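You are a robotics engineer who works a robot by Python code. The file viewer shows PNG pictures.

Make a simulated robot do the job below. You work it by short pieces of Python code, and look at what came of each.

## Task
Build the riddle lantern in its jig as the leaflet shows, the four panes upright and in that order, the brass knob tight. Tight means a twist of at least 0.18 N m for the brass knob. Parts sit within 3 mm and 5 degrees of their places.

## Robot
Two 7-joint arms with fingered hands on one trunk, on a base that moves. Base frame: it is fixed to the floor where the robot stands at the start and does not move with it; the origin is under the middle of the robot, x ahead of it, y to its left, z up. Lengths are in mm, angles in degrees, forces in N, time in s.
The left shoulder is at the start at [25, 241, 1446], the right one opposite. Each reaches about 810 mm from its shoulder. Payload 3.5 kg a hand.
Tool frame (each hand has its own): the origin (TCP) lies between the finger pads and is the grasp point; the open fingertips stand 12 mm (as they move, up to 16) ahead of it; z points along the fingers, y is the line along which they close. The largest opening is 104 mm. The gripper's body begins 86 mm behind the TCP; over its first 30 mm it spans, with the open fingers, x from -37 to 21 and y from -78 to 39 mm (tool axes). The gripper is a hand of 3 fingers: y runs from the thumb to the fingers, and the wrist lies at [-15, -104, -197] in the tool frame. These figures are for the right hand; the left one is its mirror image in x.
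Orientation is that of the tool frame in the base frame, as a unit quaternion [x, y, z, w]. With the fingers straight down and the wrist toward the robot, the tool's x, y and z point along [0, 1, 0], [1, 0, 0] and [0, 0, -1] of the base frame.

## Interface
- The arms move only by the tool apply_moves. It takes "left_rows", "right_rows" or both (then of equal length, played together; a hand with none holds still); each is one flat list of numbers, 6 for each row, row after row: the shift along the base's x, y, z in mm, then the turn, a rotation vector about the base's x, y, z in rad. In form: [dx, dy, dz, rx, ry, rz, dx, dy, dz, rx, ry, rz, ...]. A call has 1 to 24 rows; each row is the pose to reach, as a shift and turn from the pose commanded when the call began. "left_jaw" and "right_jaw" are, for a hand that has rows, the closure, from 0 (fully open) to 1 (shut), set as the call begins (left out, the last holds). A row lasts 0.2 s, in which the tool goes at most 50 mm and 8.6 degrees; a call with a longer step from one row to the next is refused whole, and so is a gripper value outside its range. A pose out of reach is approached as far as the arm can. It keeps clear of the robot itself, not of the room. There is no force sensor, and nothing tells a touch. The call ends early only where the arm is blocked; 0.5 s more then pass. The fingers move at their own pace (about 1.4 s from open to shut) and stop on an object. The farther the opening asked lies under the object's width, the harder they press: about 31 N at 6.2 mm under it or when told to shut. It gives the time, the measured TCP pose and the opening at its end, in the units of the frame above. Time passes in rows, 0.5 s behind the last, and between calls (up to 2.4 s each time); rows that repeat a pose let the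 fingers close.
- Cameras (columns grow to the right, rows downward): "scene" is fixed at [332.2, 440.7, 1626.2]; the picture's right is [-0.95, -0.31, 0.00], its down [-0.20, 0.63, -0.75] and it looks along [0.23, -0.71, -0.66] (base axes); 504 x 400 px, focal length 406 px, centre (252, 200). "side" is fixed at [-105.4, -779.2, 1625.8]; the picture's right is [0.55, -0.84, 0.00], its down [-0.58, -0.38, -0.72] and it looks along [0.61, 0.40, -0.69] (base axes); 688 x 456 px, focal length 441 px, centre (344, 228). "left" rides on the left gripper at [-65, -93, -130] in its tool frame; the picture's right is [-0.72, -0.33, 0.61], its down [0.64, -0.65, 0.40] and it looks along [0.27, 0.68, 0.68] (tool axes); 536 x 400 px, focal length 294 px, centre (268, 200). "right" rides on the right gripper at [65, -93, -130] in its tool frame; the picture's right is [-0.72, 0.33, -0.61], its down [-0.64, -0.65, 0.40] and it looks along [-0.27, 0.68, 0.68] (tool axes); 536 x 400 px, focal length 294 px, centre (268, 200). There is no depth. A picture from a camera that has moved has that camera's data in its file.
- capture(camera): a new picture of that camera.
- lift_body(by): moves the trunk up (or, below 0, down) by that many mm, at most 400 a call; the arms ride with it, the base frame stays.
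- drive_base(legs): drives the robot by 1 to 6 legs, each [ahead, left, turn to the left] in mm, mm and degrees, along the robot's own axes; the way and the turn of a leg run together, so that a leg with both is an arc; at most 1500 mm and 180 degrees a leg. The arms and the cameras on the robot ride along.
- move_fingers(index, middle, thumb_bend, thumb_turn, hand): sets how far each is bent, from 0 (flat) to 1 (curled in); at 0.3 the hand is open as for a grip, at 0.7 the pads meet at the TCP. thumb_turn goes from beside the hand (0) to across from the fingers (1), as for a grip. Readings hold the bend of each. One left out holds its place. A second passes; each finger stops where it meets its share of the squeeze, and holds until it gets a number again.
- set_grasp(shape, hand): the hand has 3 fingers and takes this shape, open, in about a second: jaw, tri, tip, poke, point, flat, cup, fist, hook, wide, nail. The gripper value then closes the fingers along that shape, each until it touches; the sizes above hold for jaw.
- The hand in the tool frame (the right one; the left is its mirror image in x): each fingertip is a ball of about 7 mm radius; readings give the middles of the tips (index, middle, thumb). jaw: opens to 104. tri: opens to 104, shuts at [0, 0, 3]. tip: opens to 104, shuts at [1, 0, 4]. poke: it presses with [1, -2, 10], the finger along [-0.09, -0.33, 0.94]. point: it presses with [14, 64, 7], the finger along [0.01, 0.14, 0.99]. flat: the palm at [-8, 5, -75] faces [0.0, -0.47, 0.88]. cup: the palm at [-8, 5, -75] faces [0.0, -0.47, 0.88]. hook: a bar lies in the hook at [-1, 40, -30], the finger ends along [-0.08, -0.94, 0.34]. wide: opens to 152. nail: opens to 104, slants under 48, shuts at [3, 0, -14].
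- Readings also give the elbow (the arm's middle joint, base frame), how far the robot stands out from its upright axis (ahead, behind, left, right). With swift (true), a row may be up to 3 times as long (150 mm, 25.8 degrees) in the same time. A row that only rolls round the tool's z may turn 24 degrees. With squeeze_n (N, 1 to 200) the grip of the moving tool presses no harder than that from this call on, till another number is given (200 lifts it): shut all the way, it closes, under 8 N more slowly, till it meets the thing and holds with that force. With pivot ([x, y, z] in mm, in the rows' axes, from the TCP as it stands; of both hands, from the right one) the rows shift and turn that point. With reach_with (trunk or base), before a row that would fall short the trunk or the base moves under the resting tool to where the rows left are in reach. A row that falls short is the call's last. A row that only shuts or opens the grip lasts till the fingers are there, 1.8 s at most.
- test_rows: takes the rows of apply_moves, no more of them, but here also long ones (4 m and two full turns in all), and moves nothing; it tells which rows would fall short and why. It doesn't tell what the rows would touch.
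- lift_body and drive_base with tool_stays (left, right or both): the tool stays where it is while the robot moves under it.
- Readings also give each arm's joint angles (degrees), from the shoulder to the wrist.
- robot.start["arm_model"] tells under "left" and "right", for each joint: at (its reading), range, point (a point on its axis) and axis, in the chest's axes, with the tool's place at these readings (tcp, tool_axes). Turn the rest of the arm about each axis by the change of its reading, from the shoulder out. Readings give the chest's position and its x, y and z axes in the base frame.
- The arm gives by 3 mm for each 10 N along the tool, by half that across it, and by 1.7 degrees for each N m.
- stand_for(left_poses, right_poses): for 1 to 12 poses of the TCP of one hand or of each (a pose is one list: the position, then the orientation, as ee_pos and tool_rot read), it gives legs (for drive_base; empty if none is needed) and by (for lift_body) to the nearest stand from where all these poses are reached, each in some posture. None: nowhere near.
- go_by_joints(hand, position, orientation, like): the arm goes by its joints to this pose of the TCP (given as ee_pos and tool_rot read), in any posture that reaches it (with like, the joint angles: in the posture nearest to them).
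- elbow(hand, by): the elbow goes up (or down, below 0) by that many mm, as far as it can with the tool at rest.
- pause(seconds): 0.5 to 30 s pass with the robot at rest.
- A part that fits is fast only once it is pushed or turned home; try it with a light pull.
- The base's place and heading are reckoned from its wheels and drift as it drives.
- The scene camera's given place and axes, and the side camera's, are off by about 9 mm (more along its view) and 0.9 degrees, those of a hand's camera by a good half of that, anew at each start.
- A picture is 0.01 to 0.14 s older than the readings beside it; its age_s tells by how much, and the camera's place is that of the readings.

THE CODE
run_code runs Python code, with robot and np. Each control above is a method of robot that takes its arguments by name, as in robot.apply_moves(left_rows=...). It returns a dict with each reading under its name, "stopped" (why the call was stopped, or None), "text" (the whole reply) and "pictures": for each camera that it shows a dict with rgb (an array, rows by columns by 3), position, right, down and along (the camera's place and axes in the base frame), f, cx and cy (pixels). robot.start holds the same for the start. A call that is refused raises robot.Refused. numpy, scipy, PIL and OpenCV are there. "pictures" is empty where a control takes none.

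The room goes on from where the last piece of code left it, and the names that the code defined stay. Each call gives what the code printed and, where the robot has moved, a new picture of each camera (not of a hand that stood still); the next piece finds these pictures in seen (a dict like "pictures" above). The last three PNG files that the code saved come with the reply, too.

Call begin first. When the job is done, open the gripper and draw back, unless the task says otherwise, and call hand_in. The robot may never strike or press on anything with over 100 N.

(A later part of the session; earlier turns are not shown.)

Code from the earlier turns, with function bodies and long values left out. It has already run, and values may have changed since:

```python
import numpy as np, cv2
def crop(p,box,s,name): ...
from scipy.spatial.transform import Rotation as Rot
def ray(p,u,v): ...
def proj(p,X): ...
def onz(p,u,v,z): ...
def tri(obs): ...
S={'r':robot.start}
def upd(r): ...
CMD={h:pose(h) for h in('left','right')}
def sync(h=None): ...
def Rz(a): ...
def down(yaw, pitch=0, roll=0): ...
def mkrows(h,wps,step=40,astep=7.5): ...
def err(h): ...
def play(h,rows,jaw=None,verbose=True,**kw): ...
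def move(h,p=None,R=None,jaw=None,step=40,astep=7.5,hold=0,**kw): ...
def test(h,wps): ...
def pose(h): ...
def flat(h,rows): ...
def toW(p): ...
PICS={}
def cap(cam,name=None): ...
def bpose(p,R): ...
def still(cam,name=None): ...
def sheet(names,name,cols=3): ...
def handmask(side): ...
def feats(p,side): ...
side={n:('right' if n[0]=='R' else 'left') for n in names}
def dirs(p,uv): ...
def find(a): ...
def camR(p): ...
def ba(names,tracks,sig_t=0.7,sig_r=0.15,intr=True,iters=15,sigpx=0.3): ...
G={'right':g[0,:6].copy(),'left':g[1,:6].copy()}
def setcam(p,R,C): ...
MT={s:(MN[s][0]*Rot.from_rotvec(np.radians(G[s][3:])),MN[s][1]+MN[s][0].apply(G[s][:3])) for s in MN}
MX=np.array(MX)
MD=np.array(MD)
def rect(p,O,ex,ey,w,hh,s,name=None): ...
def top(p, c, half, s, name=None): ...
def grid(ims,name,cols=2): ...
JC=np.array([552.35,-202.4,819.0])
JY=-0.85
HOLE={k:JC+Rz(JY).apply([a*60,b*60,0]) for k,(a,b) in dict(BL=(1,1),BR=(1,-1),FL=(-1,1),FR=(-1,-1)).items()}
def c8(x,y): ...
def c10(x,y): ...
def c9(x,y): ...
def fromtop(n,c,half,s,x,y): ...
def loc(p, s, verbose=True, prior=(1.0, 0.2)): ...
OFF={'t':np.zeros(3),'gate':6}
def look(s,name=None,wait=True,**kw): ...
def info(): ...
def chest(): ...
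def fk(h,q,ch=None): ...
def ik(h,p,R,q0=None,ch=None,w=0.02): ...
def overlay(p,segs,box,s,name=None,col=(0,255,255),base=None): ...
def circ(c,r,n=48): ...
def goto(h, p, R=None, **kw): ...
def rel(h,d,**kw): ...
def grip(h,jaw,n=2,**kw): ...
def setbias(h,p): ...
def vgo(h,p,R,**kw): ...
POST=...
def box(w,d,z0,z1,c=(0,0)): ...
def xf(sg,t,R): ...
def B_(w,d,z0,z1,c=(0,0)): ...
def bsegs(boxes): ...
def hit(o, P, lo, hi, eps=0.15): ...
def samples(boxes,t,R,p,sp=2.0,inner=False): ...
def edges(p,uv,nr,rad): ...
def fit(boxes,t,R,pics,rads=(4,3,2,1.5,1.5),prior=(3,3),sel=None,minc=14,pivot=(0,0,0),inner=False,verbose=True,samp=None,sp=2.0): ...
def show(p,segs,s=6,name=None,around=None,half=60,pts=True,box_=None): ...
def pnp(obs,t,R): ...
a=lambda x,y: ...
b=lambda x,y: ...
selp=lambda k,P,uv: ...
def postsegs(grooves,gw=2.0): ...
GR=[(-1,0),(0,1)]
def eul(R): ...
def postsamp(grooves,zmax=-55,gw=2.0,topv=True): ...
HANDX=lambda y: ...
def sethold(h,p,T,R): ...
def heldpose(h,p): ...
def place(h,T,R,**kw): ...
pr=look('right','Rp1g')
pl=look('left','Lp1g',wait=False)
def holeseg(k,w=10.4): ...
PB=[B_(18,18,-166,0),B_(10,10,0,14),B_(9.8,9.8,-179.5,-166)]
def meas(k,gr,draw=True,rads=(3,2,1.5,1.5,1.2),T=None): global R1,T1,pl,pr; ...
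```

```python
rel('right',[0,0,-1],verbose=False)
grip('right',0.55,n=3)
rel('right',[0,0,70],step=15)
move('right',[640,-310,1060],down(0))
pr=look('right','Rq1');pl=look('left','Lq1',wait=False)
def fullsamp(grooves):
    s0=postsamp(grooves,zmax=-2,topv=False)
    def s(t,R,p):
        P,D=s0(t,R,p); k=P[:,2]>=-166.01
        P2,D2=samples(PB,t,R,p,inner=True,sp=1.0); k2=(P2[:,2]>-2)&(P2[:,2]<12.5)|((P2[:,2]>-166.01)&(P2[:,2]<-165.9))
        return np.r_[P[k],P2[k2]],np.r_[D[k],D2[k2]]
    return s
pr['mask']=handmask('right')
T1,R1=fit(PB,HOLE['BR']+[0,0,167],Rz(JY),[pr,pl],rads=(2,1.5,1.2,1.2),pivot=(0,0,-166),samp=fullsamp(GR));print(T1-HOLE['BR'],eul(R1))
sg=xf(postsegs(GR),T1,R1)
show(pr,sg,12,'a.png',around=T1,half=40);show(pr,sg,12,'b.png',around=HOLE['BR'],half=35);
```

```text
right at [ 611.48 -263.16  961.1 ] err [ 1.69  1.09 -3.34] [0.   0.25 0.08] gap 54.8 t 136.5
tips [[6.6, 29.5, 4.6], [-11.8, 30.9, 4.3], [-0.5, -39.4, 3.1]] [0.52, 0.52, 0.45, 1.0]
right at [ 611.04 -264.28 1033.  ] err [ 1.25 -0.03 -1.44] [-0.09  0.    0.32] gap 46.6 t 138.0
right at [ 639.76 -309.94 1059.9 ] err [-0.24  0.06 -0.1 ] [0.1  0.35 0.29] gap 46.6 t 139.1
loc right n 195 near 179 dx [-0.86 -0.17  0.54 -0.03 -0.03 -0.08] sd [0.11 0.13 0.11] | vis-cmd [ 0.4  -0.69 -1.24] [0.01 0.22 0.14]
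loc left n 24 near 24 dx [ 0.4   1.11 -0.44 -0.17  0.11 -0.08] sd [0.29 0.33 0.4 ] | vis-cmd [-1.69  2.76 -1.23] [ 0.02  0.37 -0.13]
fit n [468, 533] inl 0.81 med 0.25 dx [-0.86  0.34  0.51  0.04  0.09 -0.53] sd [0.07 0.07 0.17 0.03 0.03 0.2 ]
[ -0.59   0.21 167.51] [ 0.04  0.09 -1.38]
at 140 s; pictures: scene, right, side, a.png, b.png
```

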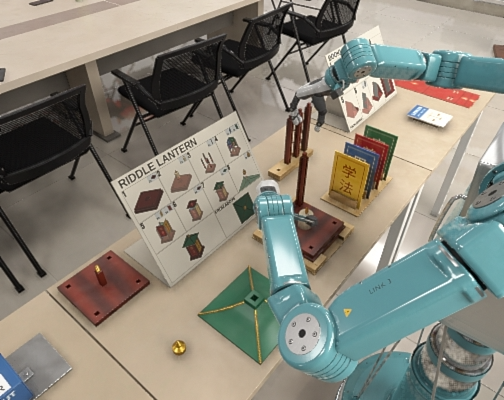

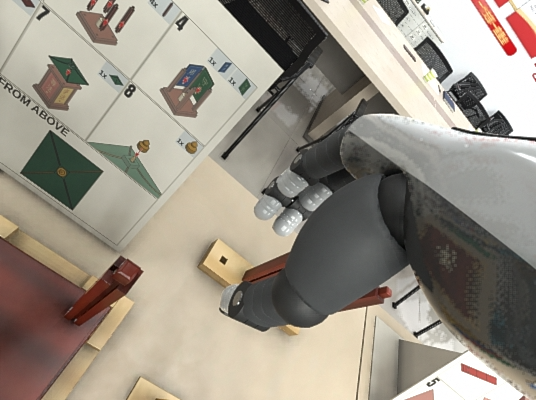

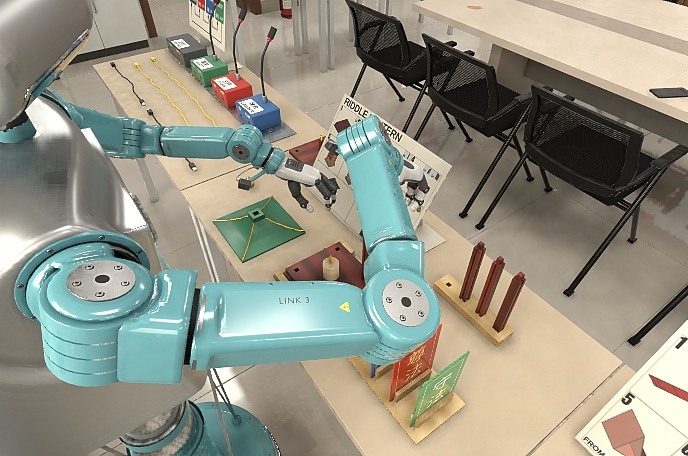

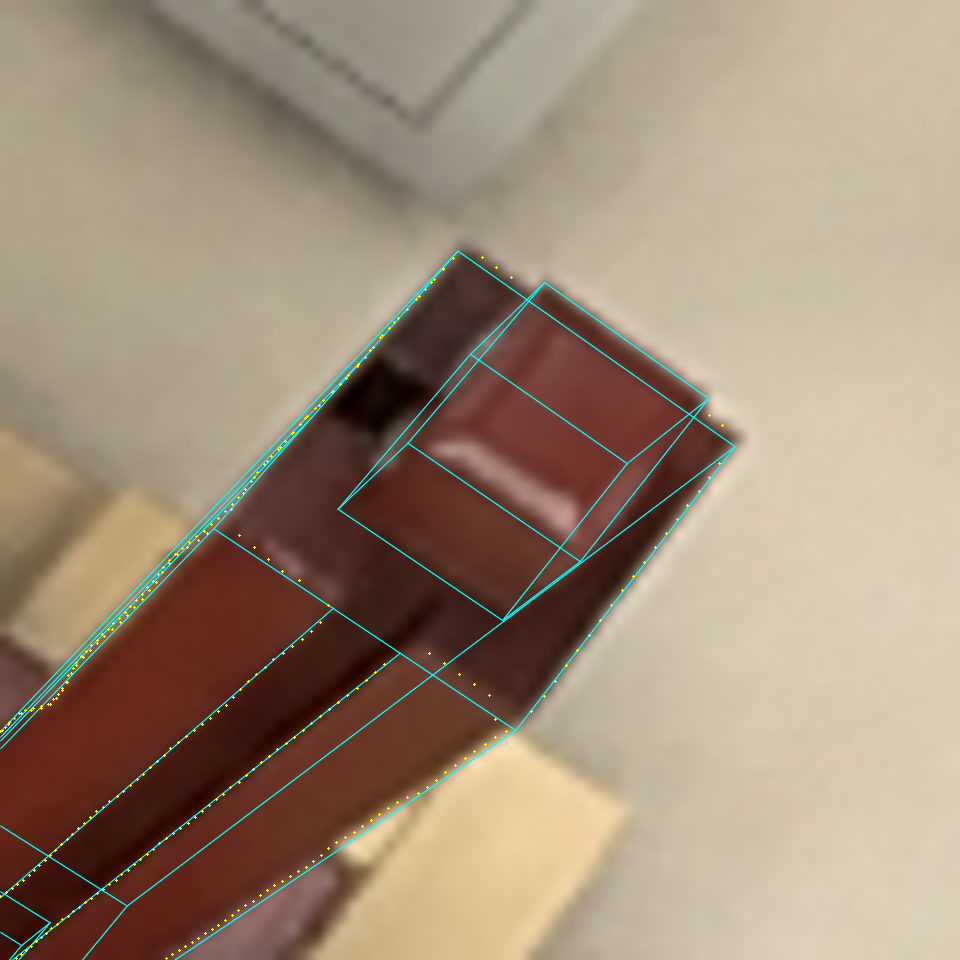

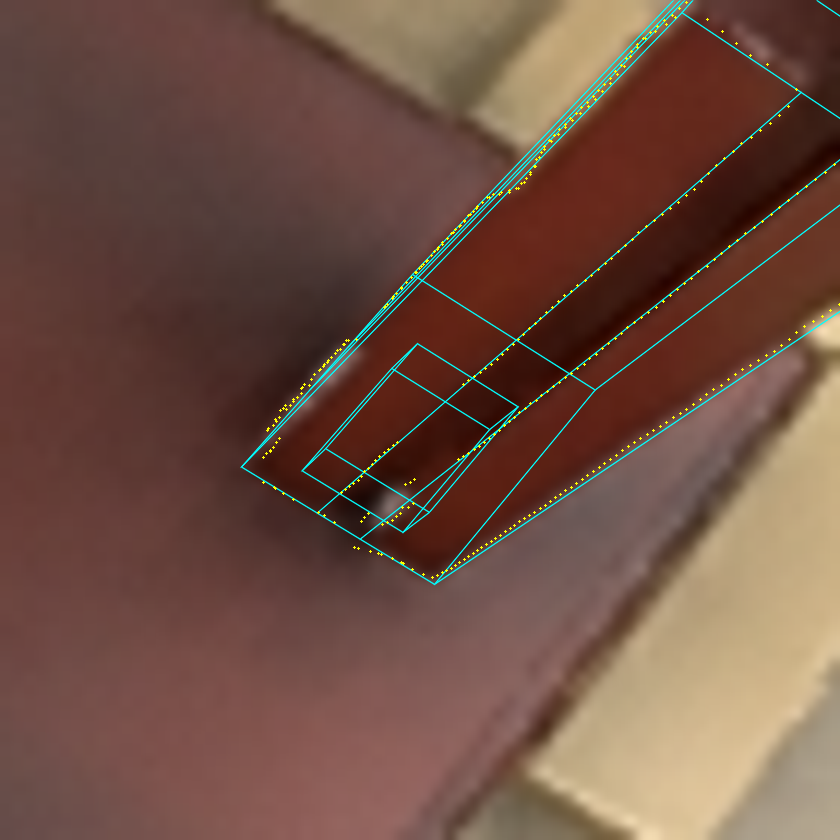

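```python
# half-width of the base top
def sq(c,w,yaw,n=None,sides=range(4)):
    cs=[np.array([a*w/2,b*w/2,0]) for a,b in((1,1),(-1,1),(-1,-1),(1,-1))];P=[];D=[];Nn=[]
    for i in sides:
        a_,b_=cs[i],cs[(i+1)%4];m=n or max(3,int(w/3));d=(b_-a_)/w
        P.append(a_+np.linspace(1.5,w-1.5,m)[:,None]*d);D.append(np.tile(d,(m,1)));Nn.append(np.tile((a_+b_)/w,(m,1)))
    R=Rz(yaw);return c+R.apply(np.concatenate(P)),R.apply(np.concatenate(D)),R.apply(np.concatenate(Nn))
def edgeobs(p,W,D,rad,minc=14):
    uv=proj(p,W);tg=proj(p,W+D*0.5)-uv;tg/=np.linalg.norm(tg,axis=1,keepdims=True);nr=np.stack([tg[:,1],-tg[:,0]],1)
    ok=(uv[:,0]>3)&(uv[:,0]<533)&(uv[:,1]>3)&(uv[:,1]<397)&((W-p['position'])@p['along']>20)
    m=handmask(p['side']); ok&=m[np.clip(uv[:,1].astype(int),0,399),np.clip(uv[:,0].astype(int),0,535)]>0
    idx=np.where(ok)[0]
    if len(idx)==0: return idx,uv[idx],nr[idx]
    s,gm=edges(p,uv[ok],nr[ok],rad);k=gm>minc
    return idx[k],(uv[ok]+nr[ok]*s[:,None])[k],nr[ok][k]
for n in('Rc_2','Rc_3','Rc_4','Rc_5','Rc_6','Lc_2','Lc_3','Lc_4','Lc_5','Lc_6','Lc_7'):
    p=PICS[n];p['side']=side[n];W,D,Nn=sq(JC,159.5,JY);out=[]
    far=((p['position']-W)*Nn).sum(1)<-10
    idx,u,nr=edgeobs(p,W,D,1.5,30)
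    X=np.array([onz(p,a_,b_,819) for a_,b_ in u]);d=((X-W[idx])*Nn[idx]).sum(1);sd_=idx//(len(W)//4)
    print(n,[round(float(np.median(d[(sd_==k)&far[idx]])),2) if ((sd_==k)&far[idx]).sum()>5 else None for k in range(4)])
r=upd(robot.set_grasp(shape='tip',hand='right')); print(r['right_fingertips'],r['right_finger_gap'])
vgo('right',[POST[2][0],POST[2][1]-0.5,1030],down(-0.9),jaw=0.55); print(S['r']['right_fingertips'])
pr=look('right','Rp3a'); setbias('right',pr)
```

```text
Rc_2 [0.01, None, None, -0.17]
Rc_3 [0.13, None, None, -0.09]
Rc_4 [1.63, None, 1.71, 0.95]
Rc_5 [0.02, None, 0.4, -0.04]
Rc_6 [0.22, None, None, -0.19]
Lc_2 [None, None, 0.24, -0.07]
Lc_3 [None, None, 0.34, 0.07]
Lc_4 [0.25, 0.81, 0.8, 0.51]
Lc_5 [0.09, None, 0.35, 0.07]
Lc_6 [None, None, 0.29, 0.08]
Lc_7 [1.28, None, 0.35, 0.04]
[[1.5, 57.6, 2.9], [-8.9, -3.8, -44.7], [0.1, -59.5, 1.8]] 96.7
right at [ 768.46 -481.86 1030.  ] err [ 2.04 -1.02 -2.19] [0.04 0.14 0.22] gap 46.2 t 143.2
[[0.0, 29.7, 4.6], [-8.6, -4.0, -47.6], [0.1, -30.9, 4.2]]
loc right n 15 near 1 dx [-0.72  0.14 -0.52  0.06 -0.01 -0.04] sd [0.64 0.88 0.83] | vis-cmd [ 1.6   0.06 -2.23] [-0.1   0.11  0.19]
at 144 s; pictures: scene, right, side
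```

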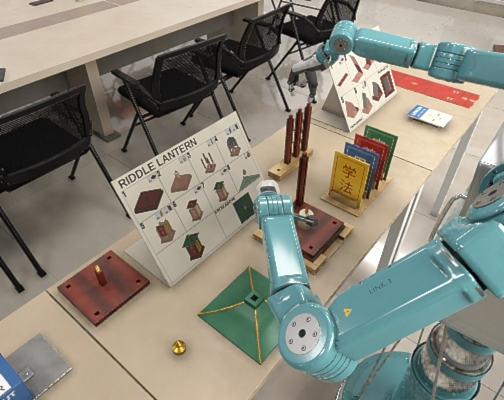

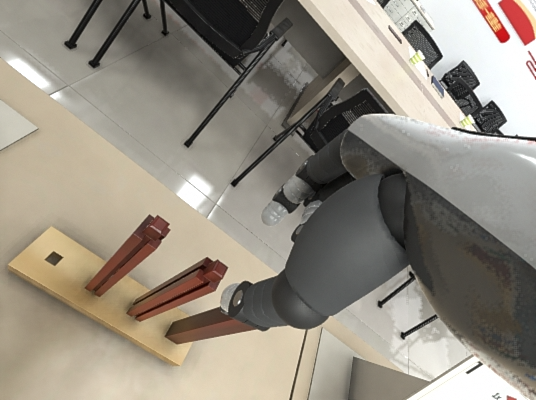

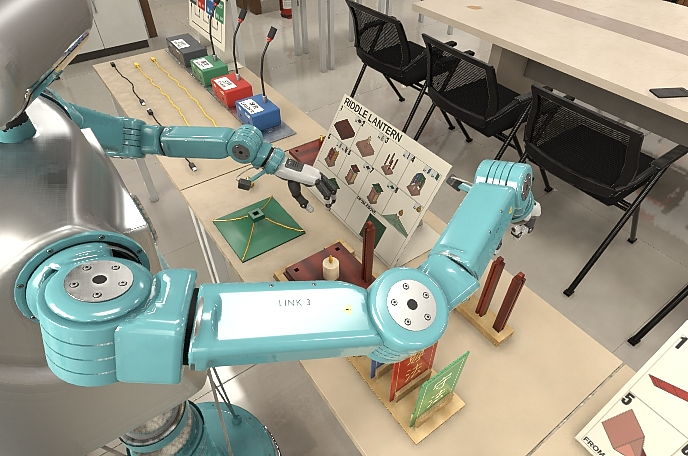

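```python
BASEW=159.8
def loc3(p,holes=('BL','FL','FR'),extra=(),verbose=False,prior=(0.7,0.12)):
    # joint refinement: map points + edges of the base (and extra world edges)
    s=p['side'];R0=camR(p);C0=p['position'].copy();uv,d=p['feat']
    Rraw,Craw=p['raw']
    z=(MX-C0)@R0[:,2]; pr_=proj(p,MX)
    vis=np.where((z>60)&(pr_[:,0]>0)&(pr_[:,0]<536)&(pr_[:,1]>0)&(pr_[:,1]<400))[0]
    X=np.zeros((0,3));u=np.zeros((0,2))
    if len(vis):
        D=d@MD[vis].T; D[np.linalg.norm(uv[:,None,:]-pr_[vis][None],axis=2)>3]=0
        j=D.argmax(1);ok=D.max(1)>0.9;X=MX[vis[j[ok]]];u=uv[ok]
    W,Dd,Nn=sq(JC,BASEW,JY);far=((C0-W)*Nn).sum(1)<-40;Ws=[W[far]];Ds=[Dd[far]]
    for k in holes:
        W,Dd,Nn=sq(HOLE[k],10.5,JY,n=5);Ws.append(W);Ds.append(Dd)
    for W,Dd in extra: Ws.append(W);Ds.append(Dd)
    W=np.concatenate(Ws);Dd=np.concatenate(Ds)
    x=np.r_[C0-Craw,np.degrees(Rot.from_matrix(R0@Rraw.T).as_rotvec())]
    def pj(x,X):
        R=Rot.from_rotvec(np.radians(x[3:])).as_matrix()@Rraw;q=(X-Craw-x[:3])@R;return q[:,:2]/q[:,2:]*293.8+[268,200]
    for rad in(2.5,1.5,1.2):
        idx,ue,ne=edgeobs(p,W,Dd,rad,18)
        f=lambda x:np.r_[(pj(x,X)-u).ravel(),((pj(x,W[idx])-ue)*ne).sum(1)]
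        for it in range(4):
            r=f(x);e=np.r_[np.repeat(np.linalg.norm(r[:2*len(X)].reshape(-1,2),axis=1),2),np.abs(r[2*len(X):])]
            w=1/(1+(e/(rad*0.35))**2)/np.r_[np.full(2*len(X),0.3),np.full(len(idx),0.4)]
            J=np.stack([(f(x+1e-3*np.eye(6)[k])-r)/1e-3*w for k in range(6)],1)
            pw=np.array([1/prior[0]]*3+[1/prior[1]]*3)**2;H=J.T@J+np.diag(pw);x=x-np.linalg.solve(H,J.T@(r*w)+pw*x)
        setcam(p,Rot.from_rotvec(np.radians(x[3:])).as_matrix()@Rraw,Craw+x[:3])
    Rt=Rot.from_matrix(camR(p))*MT[s][0].inv(); p['vt']=(p['position']-Rt.apply(MT[s][1]),Rt)
    if verbose: print('loc3',s,'pts',(e[:2*len(X):2]<0.7).sum(),'edge',(e[2*len(X):]<0.5).sum(),'/',len(idx),'dx',x,'sd',np.sqrt(np.diag(np.linalg.inv(H)))[:3],'| vis-cmd',p['vt'][0]-CMD[s][0],np.degrees((Rt*CMD[s][1].inv()).as_rotvec()))
    return p
OPEN=['BL','FL','FR']; EXTRA=[]
def look(s,name=None,wait=True,verbose=True,**kw):
    if wait: upd(robot.pause(seconds=0.5))
    p=cap(s,name); R0=camR(p)
    p['raw']=(R0@Rot.from_rotvec(np.radians(G[s][3:])).as_matrix(),p['position']+R0@G[s][:3]+OFF['t'])
    loc(p,s,verbose=False); return loc3(p,OPEN,EXTRA,verbose)
pr['mask']=handmask('right')
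T3,R3=fit(PB,POST[2],Rz(-0.9),[pr],rads=(2,1.5,1.2,1.2),samp=fullsamp(GR),prior=((2,2,0.3),(0.3,0.3,2)));print(T3,eul(R3))
show(pr,xf(postsegs(GR),T3,R3),8,'a.png',box_=(115,245,245,335))
vgo('right',[T3[0]+0.5,T3[1],957],down(-0.9),step=20)
pr=look('right','Rp3b'); print(pr['vt'][0]); info()
```

```text
fit n [593] inl 0.81 med 0.13 dx [ 1.25 -0.72 -0.33  0.33  0.47 -1.48] sd [0.18 0.11 0.28 0.04 0.06 0.31]
[ 769.45 -480.92  968.67] [ 0.31  0.48 -2.38]
right at [ 771.74 -481.49  957.5 ] err [ 3.39 -0.51 -1.73] [0.06 0.14 0.3 ] gap 46.3 t 144.8
loc3 right pts 15 edge 0 / 0 dx [-0.08  0.12  0.01  0.06 -0.05  0.06] sd [0.65 0.65 0.65] | vis-cmd [ 2.56  1.25 -1.45] [-0.07  0.11  0.26]
[ 770.91 -479.73  957.78]
left tcp [597.76 -88.27 929.4 ] elbow [ 279.47  221.08 1082.2 ] q [37.6, 40.6, -50.1, 101.6, 50.9, -36.8, -0.5]
right tcp [ 771.67 -481.3   957.6 ] elbow [ 393.95 -553.81 1177.4 ] q [72.3, 26.8, -65.1, 48.0, 52.2, -52.4, 23.2]
chest [ 110.94 -199.33 1275.4 ] bow 4.485109156456519 [[0.9338, -0.3493, -0.0782], [0.3503, 0.9366, 0.0], [0.0732, -0.0274, 0.9969]] [-370.0, 384.0]
at 145 s; pictures: scene, right, side, a.png
```

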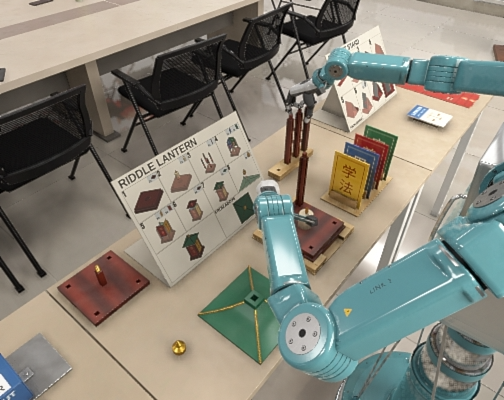

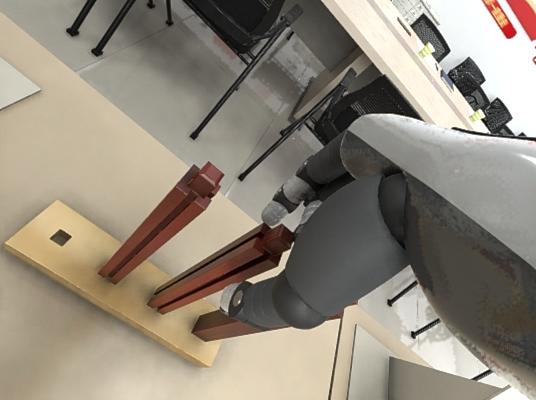

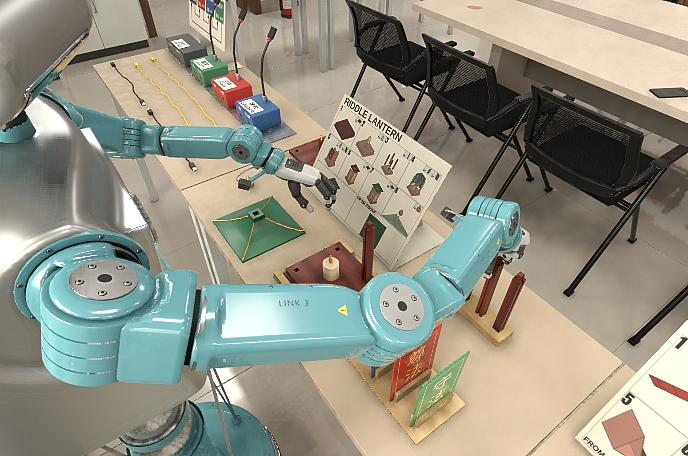

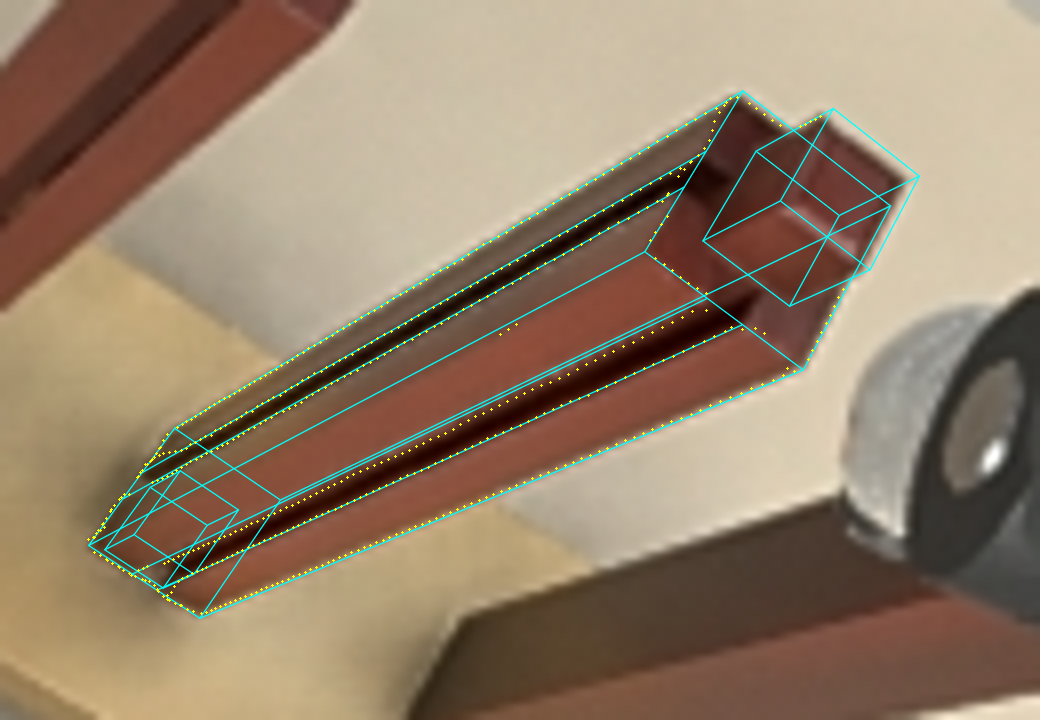

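```python
def centre_on_post(i,gr):
    pr['mask']=handmask('right').copy(); cv2.fillPoly(pr['mask'],[np.array([(215,285),(280,268),(330,330),(225,335)])],0);cv2.fillPoly(pr['mask'],[np.array([(215,280),(290,260),(330,330),(215,330)])],0)
    T,R=fit(PB,POST[i],Rz(-0.9),[pr],rads=(2.5,1.5,1.2,1.2),samp=fullsamp(gr),prior=((2,2,0.2),(0.1,0.1,0.5)))
    d=T-pr['vt'][0];print('post-tcp',d); return T,R,d
T3,R3,d=centre_on_post(2,GR)
rel('right',[d[0]+0.5,d[1]-0.3,-0.8])
grip('right',0.72,n=2)
grip('right',1.0,n=5,squeeze_n=25)
pr=look('right','Rp3c')
T3,R3,d=centre_on_post(2,GR); sethold('right',pr,T3,R3)
rel('right',[0,0,20],step=4)
rel('right',[0,0,30],step=15); print(S['r']['right_fingertips'])
pr=look('right','Rp3d')
show(pr,xf(postsegs(GR),*heldpose('right',pr)),6,'a.png',box_=(120,170,340,340),pts=False);
```

```text
fit n [498] inl 0.86 med 0.19 dx [ 0.85  1.87 -0.   -0.21  0.19 -0.25] sd [0.18 0.1  0.19 0.04 0.07 0.26]
post-tcp [-1.86  1.4  11.22]
right at [ 769.48 -482.01  956.7 ] err [ 2.49 -2.13 -1.73] [0.06 0.14 0.3 ] gap 46.3 t 145.9
right at [ 769.57 -481.98  956.8 ] err [ 2.58 -2.1  -1.63] [0.06 0.14 0.3 ] gap 28.6 t 147.5
tips [[-0.4, 21.7, 4.0], [-8.6, -4.0, -47.6], [-0.3, -22.4, 2.5]] [0.58, 0.93, 0.58, 1.0]
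right at [ 769.6  -482.07  956.7 ] err [ 2.62 -2.19 -1.73] [-0.    0.04  0.3 ] gap 10.7 t 149.7
tips [[0.7, 9.7, 3.2], [-8.6, -3.7, -56.9], [-1.1, -14.1, 1.8]] [0.69, 1.0, 0.64, 1.0]
loc3 right pts 16 edge 0 / 0 dx [ 0.02 -0.07  0.11 -0.03 -0.06 -0.01] sd [0.45 0.61 0.54] | vis-cmd [ 1.94 -0.44 -1.86] [-0.06  0.05  0.24]
fit n [531] inl 0.71 med 0.22 dx [ 0.    1.14 -0.06 -0.29  0.09  1.82] sd [0.18 0.11 0.19 0.04 0.06 0.28]
post-tcp [-0.72  1.26 12.37]
right at [ 769.17 -478.61  976.  ] err [ 2.18  1.28 -2.43] [0.06 0.14 0.3 ] gap 10.8 t 151.5
right at [ 767.91 -479.82 1005.6 ] err [ 0.93  0.06 -2.83] [0.06 0.14 0.3 ] gap 10.8 t 152.3
[[0.7, 9.7, 3.2], [-9.0, -1.3, -59.1], [2.6, -14.5, 1.4]]
loc3 right pts 22 edge 0 / 0 dx [-0.01 -0.26 -0.32  0.08 -0.09  0.1 ] sd [0.24 0.39 0.59] | vis-cmd [ 2.07 -0.14 -1.6 ] [-0.04  0.11  0.26]
at 153 s; pictures: scene, right, side, a.png
```

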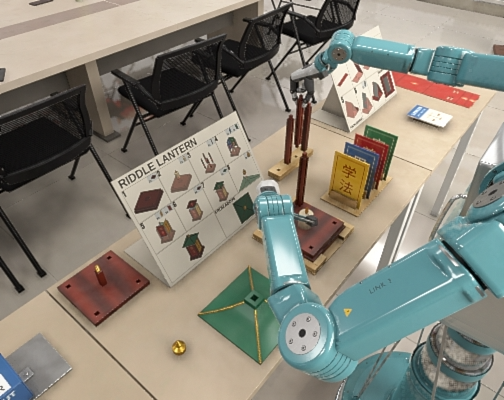

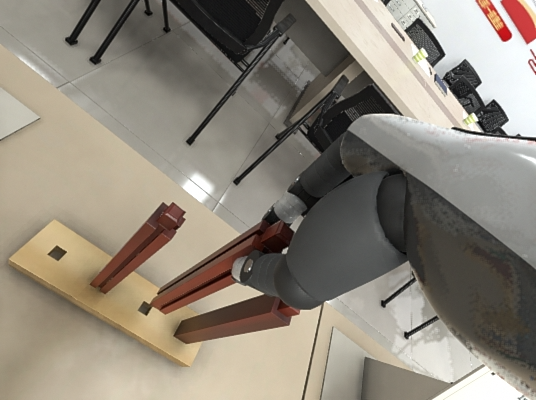

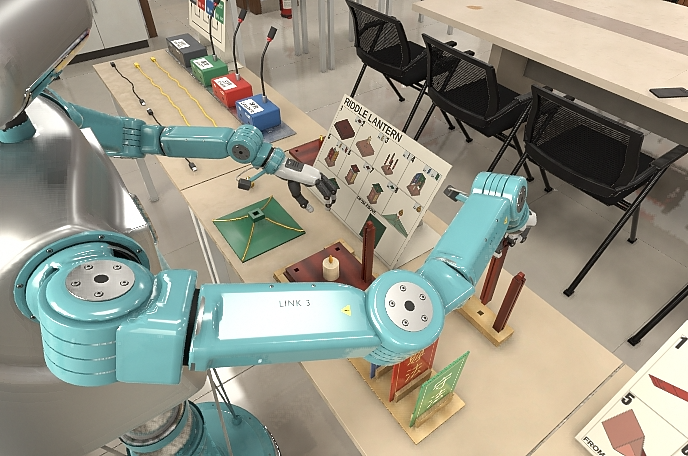

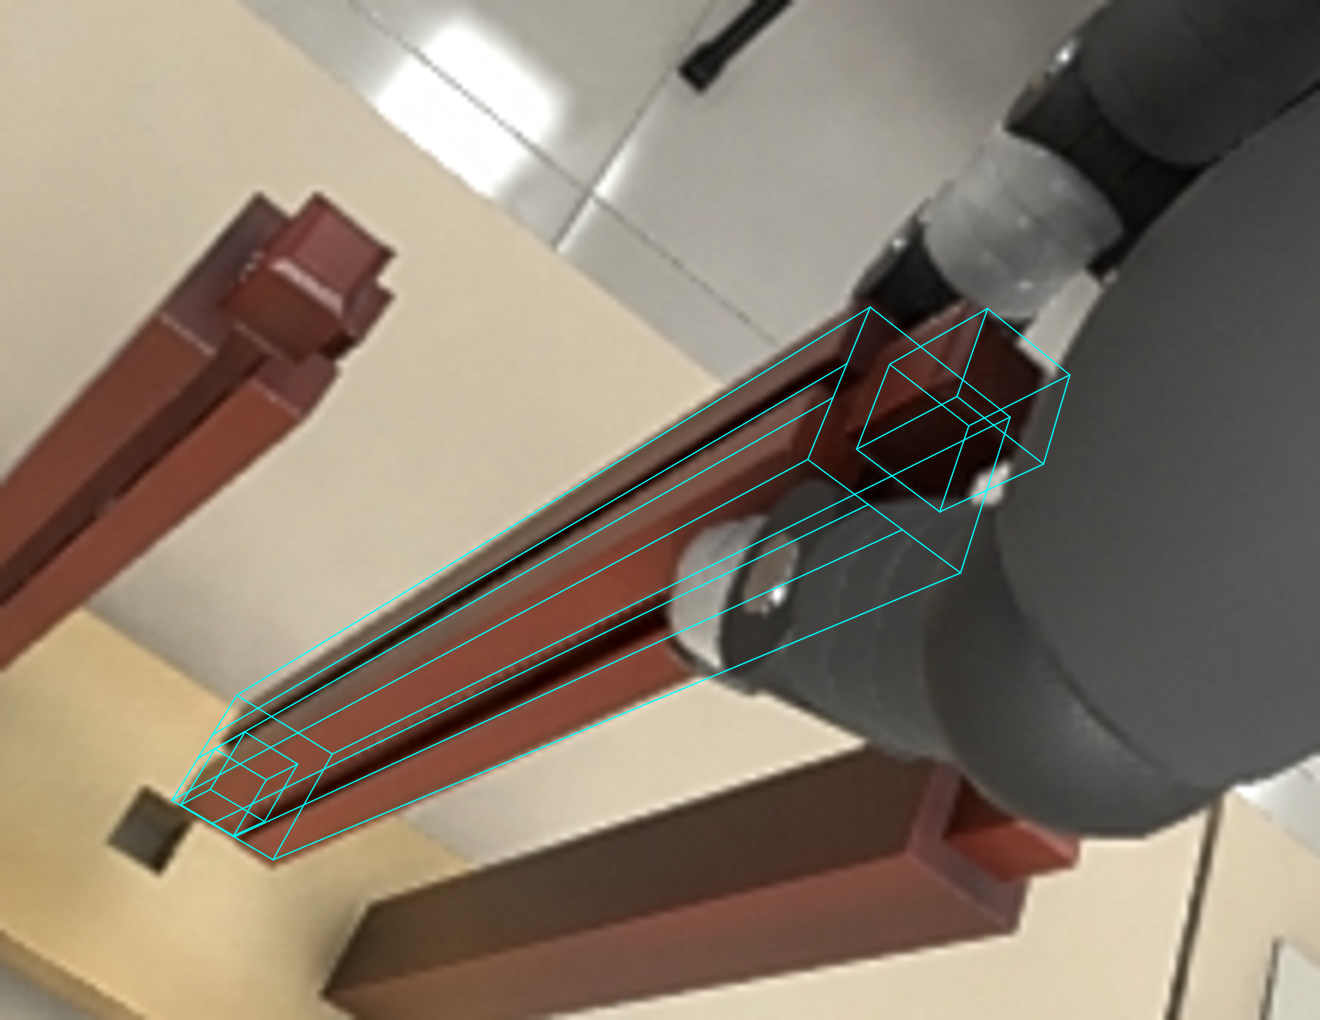

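```python
move('left',[560,20,950],down(-40,15))
path=[([740,-470,1020],down(-0.9)),([680,-370,1040],down(0)),([590,-325,1060],down(20)),([552,-270,1085],down(50)),([560,-200,1085],down(75)),([613,-143,1060],down(89)),([613,-143,970],down(89))]
test('right',path)
q=None
for p_,R_ in path:
    q,e_,pts=ik('right',np.array(p_),R_,q);print(q,round(e_,1),pts[3])
```

```text
left at [557.79  20.63 950.2 ] err [-2.21  0.63  0.2 ] [-0.08 -0.03 -0.16] gap 30.1 t 153.9
every row is in reach
right fingertips at the last pose, as now bent (base frame): [[529.0, -339.0, 965.0], [534.0, -354.0, 1027.0], [520.0, -362.0, 966.0]]
[ 73.98  35.33 -63.66  69.45  50.07 -64.93  33.02] 0.0 [ 379.2  -594.11 1194.22]
[ 73.16  32.95 -65.43  90.41  43.14 -78.55  51.4 ] 0.0 [ 383.69 -582.82 1187.61]
[ 71.9   39.47 -65.07 112.01  50.72 -79.43  45.71] 0.0 [ 365.19 -612.28 1189.08]
[ 73.93  36.07 -62.81 111.46  67.25 -74.27  19.11] 0.0 [ 377.28 -597.61 1195.1 ]
[ 75.7   22.13 -62.55  93.87  79.56 -73.96 -10.43] 0.0 [ 408.31 -530.77 1193.17]
[ 78.61   3.76 -61.95  59.65  85.87 -75.36 -40.84] 0.0 [ 425.41 -435.28 1203.9 ]
[ 70.69   2.55 -64.56  54.41  83.47 -67.97 -48.26] 0.0 [ 412.37 -428.24 1162.96]
at 154 s; pictures: scene, left, side
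```

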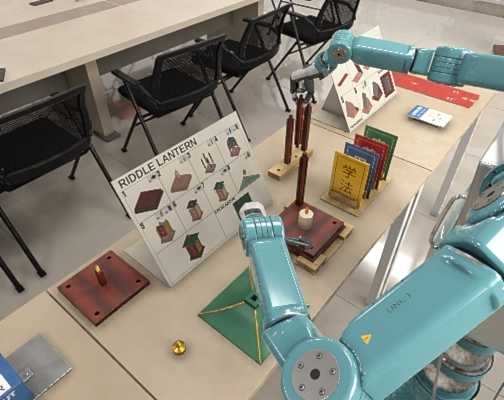

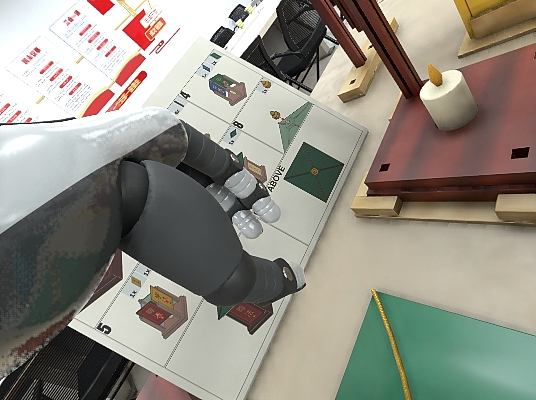

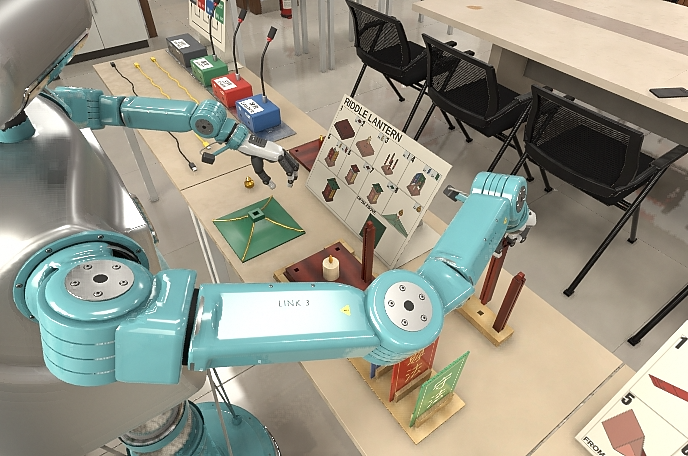

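```python
play('right',mkrows('right',[(np.array(p_,float),R_) for p_,R_ in path[:-1]],step=25,astep=6))
place('right',HOLE['BL']+[0,0,179.5+25],Rz(JY+90),step=15); info()
move('left',[570,-20,930],down(-35,20))
pr=look('right');pl=look('left',wait=False)
T1,R1=heldpose('right',pr)
T1,R1=fit(PB,T1,R1,[pr,pl],rads=(5,4,3,2,1.5,1.5,1.2),pivot=(0,0,-166),samp=postsamp(GR),prior=(3,6));print(T1,eul(R1),T1+R1.apply([0,0,-179.5])-HOLE['BL'],S['r']['right_fingertips'])
sg=np.concatenate([xf(postsegs(GR),T1,R1),holeseg('BL')])
show(pr,sg,6,'a.png',box_=(120,170,340,340));show(pl,sg,7,'b.png',around=HOLE['BL']+[0,0,60],half=75);
```

```text
right at [ 614.88 -143.79 1057.  ] err [ 1.88 -0.79 -3.  ] [-0.34 -0.06  0.2 ] gap 10.8 t 160.1
right at [ 614.44 -142.88 1010.  ] err [ 1.92 -0.73 -2.99] [-0.12 -0.14  0.42] gap 10.8 t 161.3
left tcp [557.83  20.53 950.1 ] elbow [ 225.55  294.92 1138.7 ] q [33.2, 60.7, -46.3, 112.4, 59.7, -35.7, 2.0]
right tcp [ 614.44 -142.88 1010.  ] elbow [ 416.72 -435.45 1187.3 ] q [75.3, 4.1, -66.5, 57.3, 86.6, -69.0, -43.2]
chest [ 110.85 -199.37 1275.9 ] bow 4.467867826926502 [[0.9338, -0.3493, -0.0779], [0.3503, 0.9366, 0.0], [0.073, -0.0273, 0.997]] [-370.0, 384.0]
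left at [568.99 -19.81 930.8 ] err [-1.01  0.19  0.8 ] [ 0.    0.17 -0.36] gap 30.1 t 162.2
loc3 right pts 44 edge 95 / 118 dx [-0.25 -0.07  0.41  0.03 -0.2  -0.05] sd [0.38 0.34 0.26] | vis-cmd [ 2.31 -0.86 -2.32] [-0.14 -0.4   0.29]
loc3 left pts 102 edge 83 / 91 dx [ 0.45 -0.02 -0.58 -0.04 -0.02  0.1 ] sd [0.14 0.29 0.22] | vis-cmd [-1.13  0.43 -0.09] [ 0.    0.08 -0.37]
fit n [349, 268] inl 0.73 med 0.19 dx [ 2.47 -2.95  0.85 -0.21 -1.64 -1.36] sd [0.06 0.07 0.24 0.06 0.04 0.27]
[ 611.25 -145.95 1023.78] [-2.09  0.24 87.83] [ 4.53 -3.65 25.4 ] [[0.9, 10.8, 3.2], [-9.0, -1.3, -59.1], [0.0, -12.9, 2.4]]
at 163 s; pictures: scene, right, left, side, a.png, b.png
```

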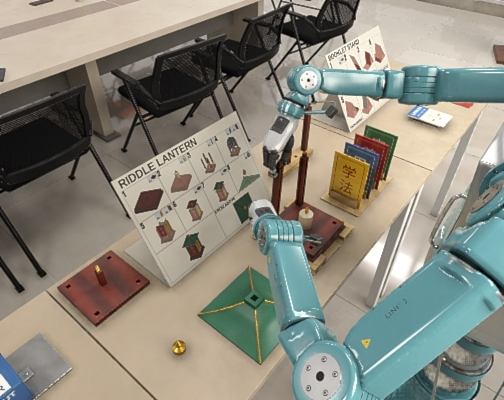

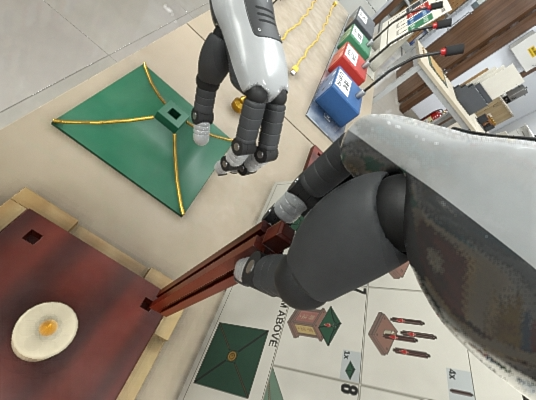

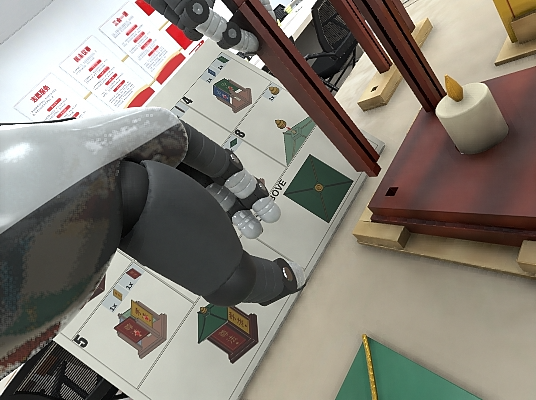

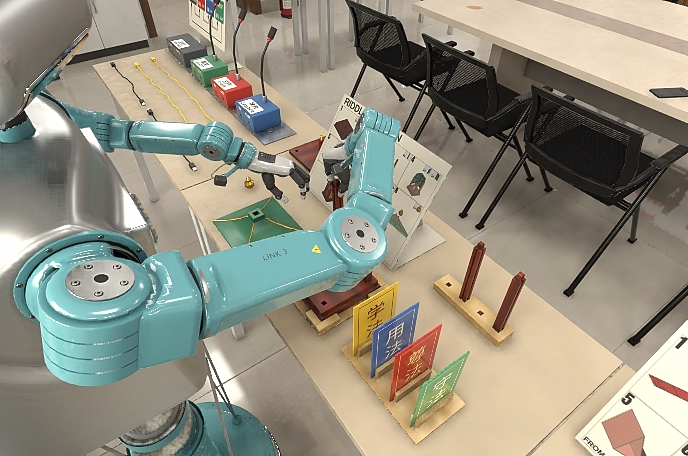

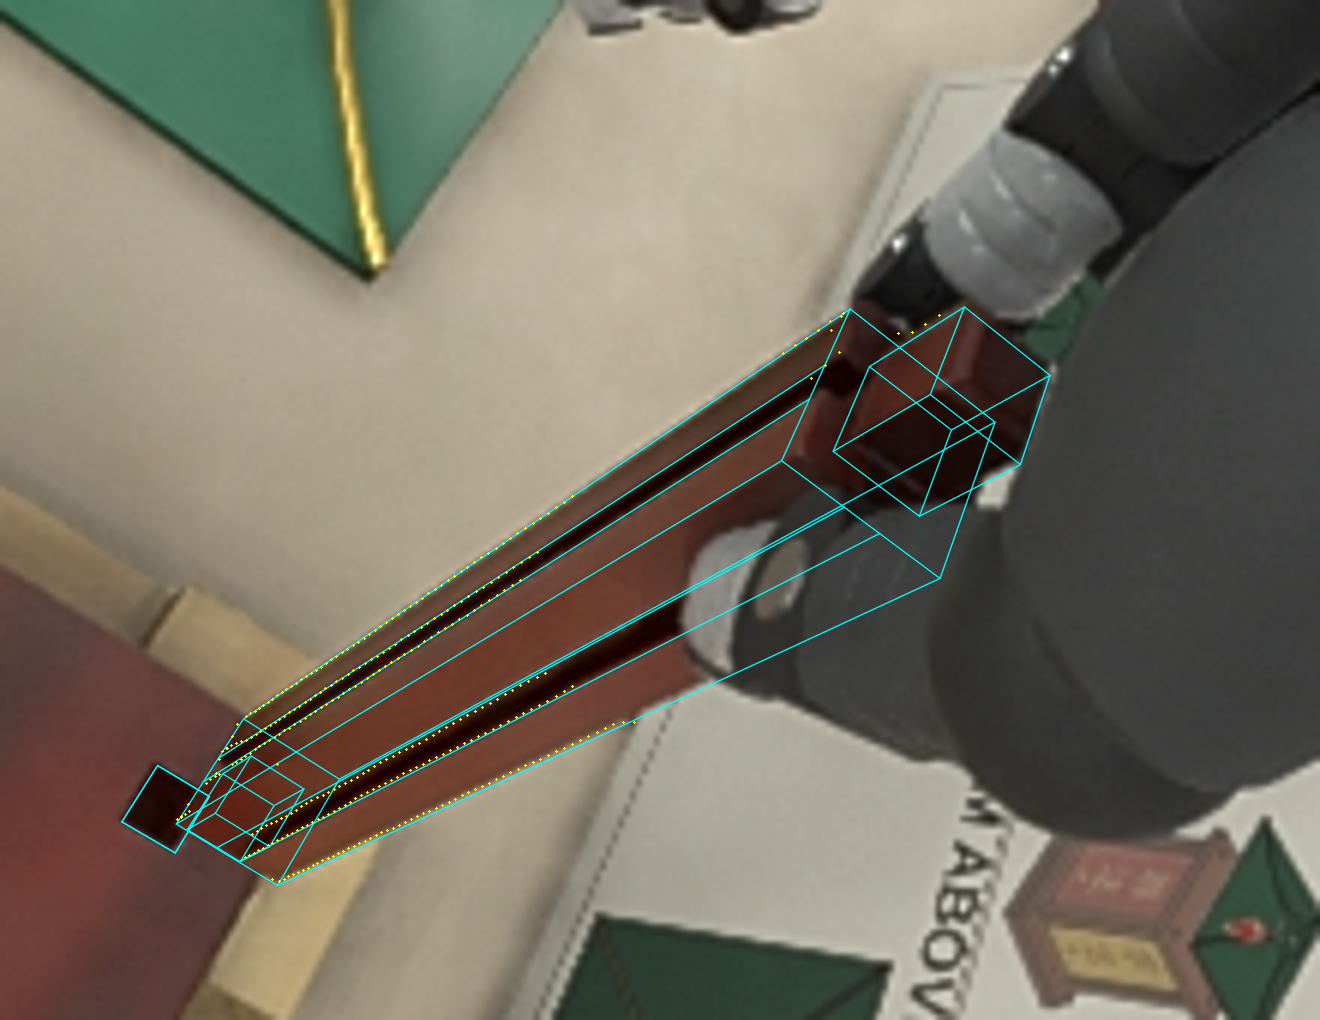

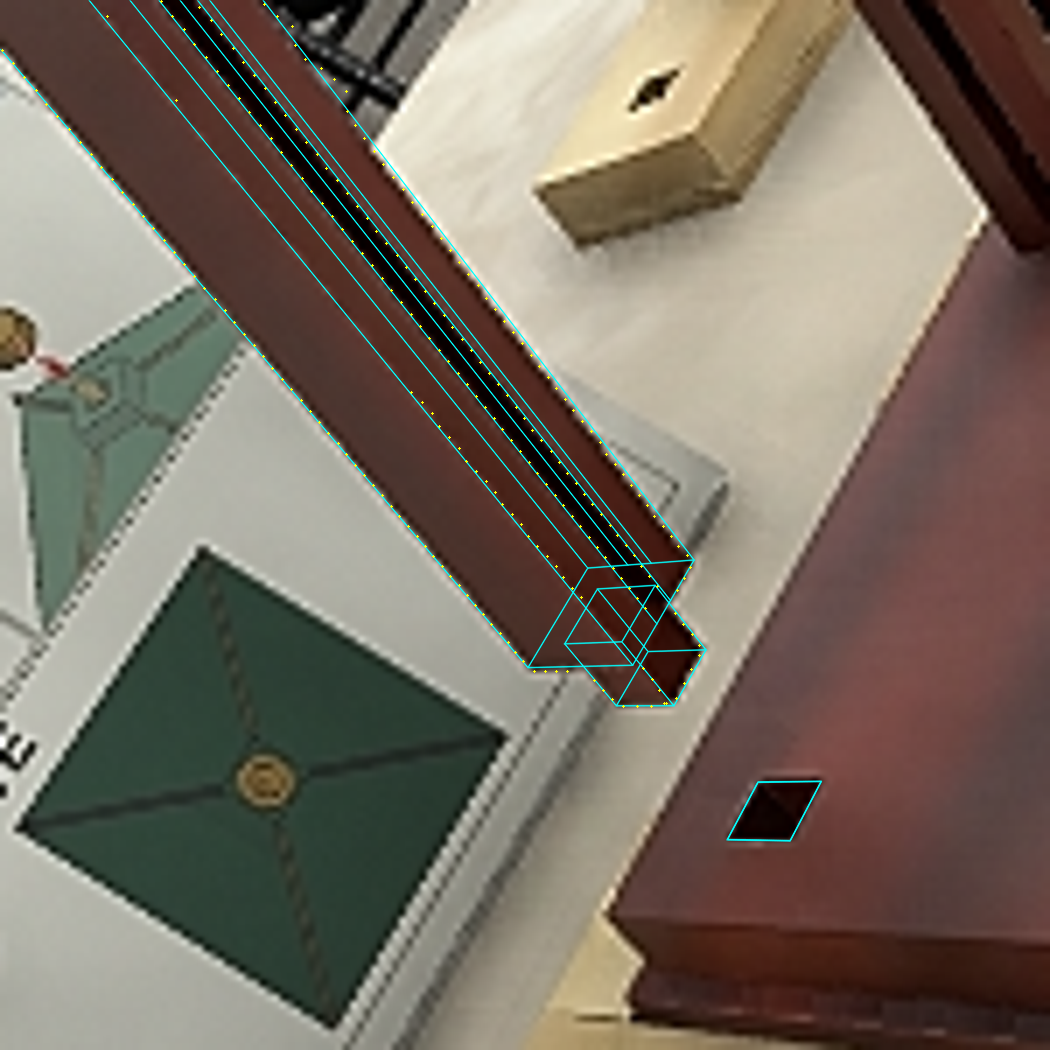

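```python
def meas(k,gr,draw=True,rads=(3,2,1.5,1.5,1.2),T=None):
    global pr,pl,T1,R1
    pr=look('right',verbose=False); pl=look('left',wait=False,verbose=False)
    T1,R1=heldpose('right',pr) if T is None else T
    s0=postsamp(gr)
    def sm(t,R,p):
        P,D=s0(t,R,p);ok=(t+R.apply(P))[:,2]>np.where(P[:,2]<-166.01,822,800);return P[ok],D[ok]
    T1,R1=fit(PB,T1,R1,[pr,pl],rads=rads,pivot=(0,0,-166),samp=sm,prior=((3,3,1),6),verbose=False)
    print('tip-hole',T1+R1.apply([0,0,-179.5])-HOLE[k],'ang',eul(R1),'gap',S['r']['right_finger_gap'],'| vis-cmd',pr['vt'][0]-CMD['right'][0],'hand z %.2f'%pr['vt'][0][2])
    if draw:
        sg=np.concatenate([xf(postsegs(gr),T1,R1),holeseg(k)])
        grid([show(pr,sg,10,around=HOLE[k]+[0,0,15],half=35),show(pl,sg,10,around=HOLE[k]+[0,0,15],half=35)],'a.png')
    return T1,R1
def align(k,gr,yaw,n=3):
    for i in range(n):
        sethold('right',pr,T1,R1)
        place('right',HOLE[k]+[0,0,179.5+3],Rz(yaw),step=6,astep=2,verbose=False)
        meas(k,gr)
        d=T1+R1.apply([0,0,-179.5])-HOLE[k]
        if np.linalg.norm(d[:2])<0.3 and np.degrees((R1*Rz(-yaw)).magnitude())<1.0: break
    return d
d=align('BL',GR,JY+90)
```

```text
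tip-hole [ 1.48 -0.38  2.15] ang [-0.75  0.15 88.43] gap 9.5 | vis-cmd [ 2.93 -0.02 -2.75] hand z 987.85
tip-hole [-1.2  -3.39  4.08] ang [ 0.67  1.88 89.28] gap 9.5 | vis-cmd [ 2.82  0.07 -1.95] hand z 989.47
tip-hole [-1.89 -1.27  2.67] ang [ 0.46  0.21 89.  ] gap 9.5 | vis-cmd [ 2.24 -0.71 -1.51] hand z 989.03
at 167 s; pictures: scene, right, side, a.png
```

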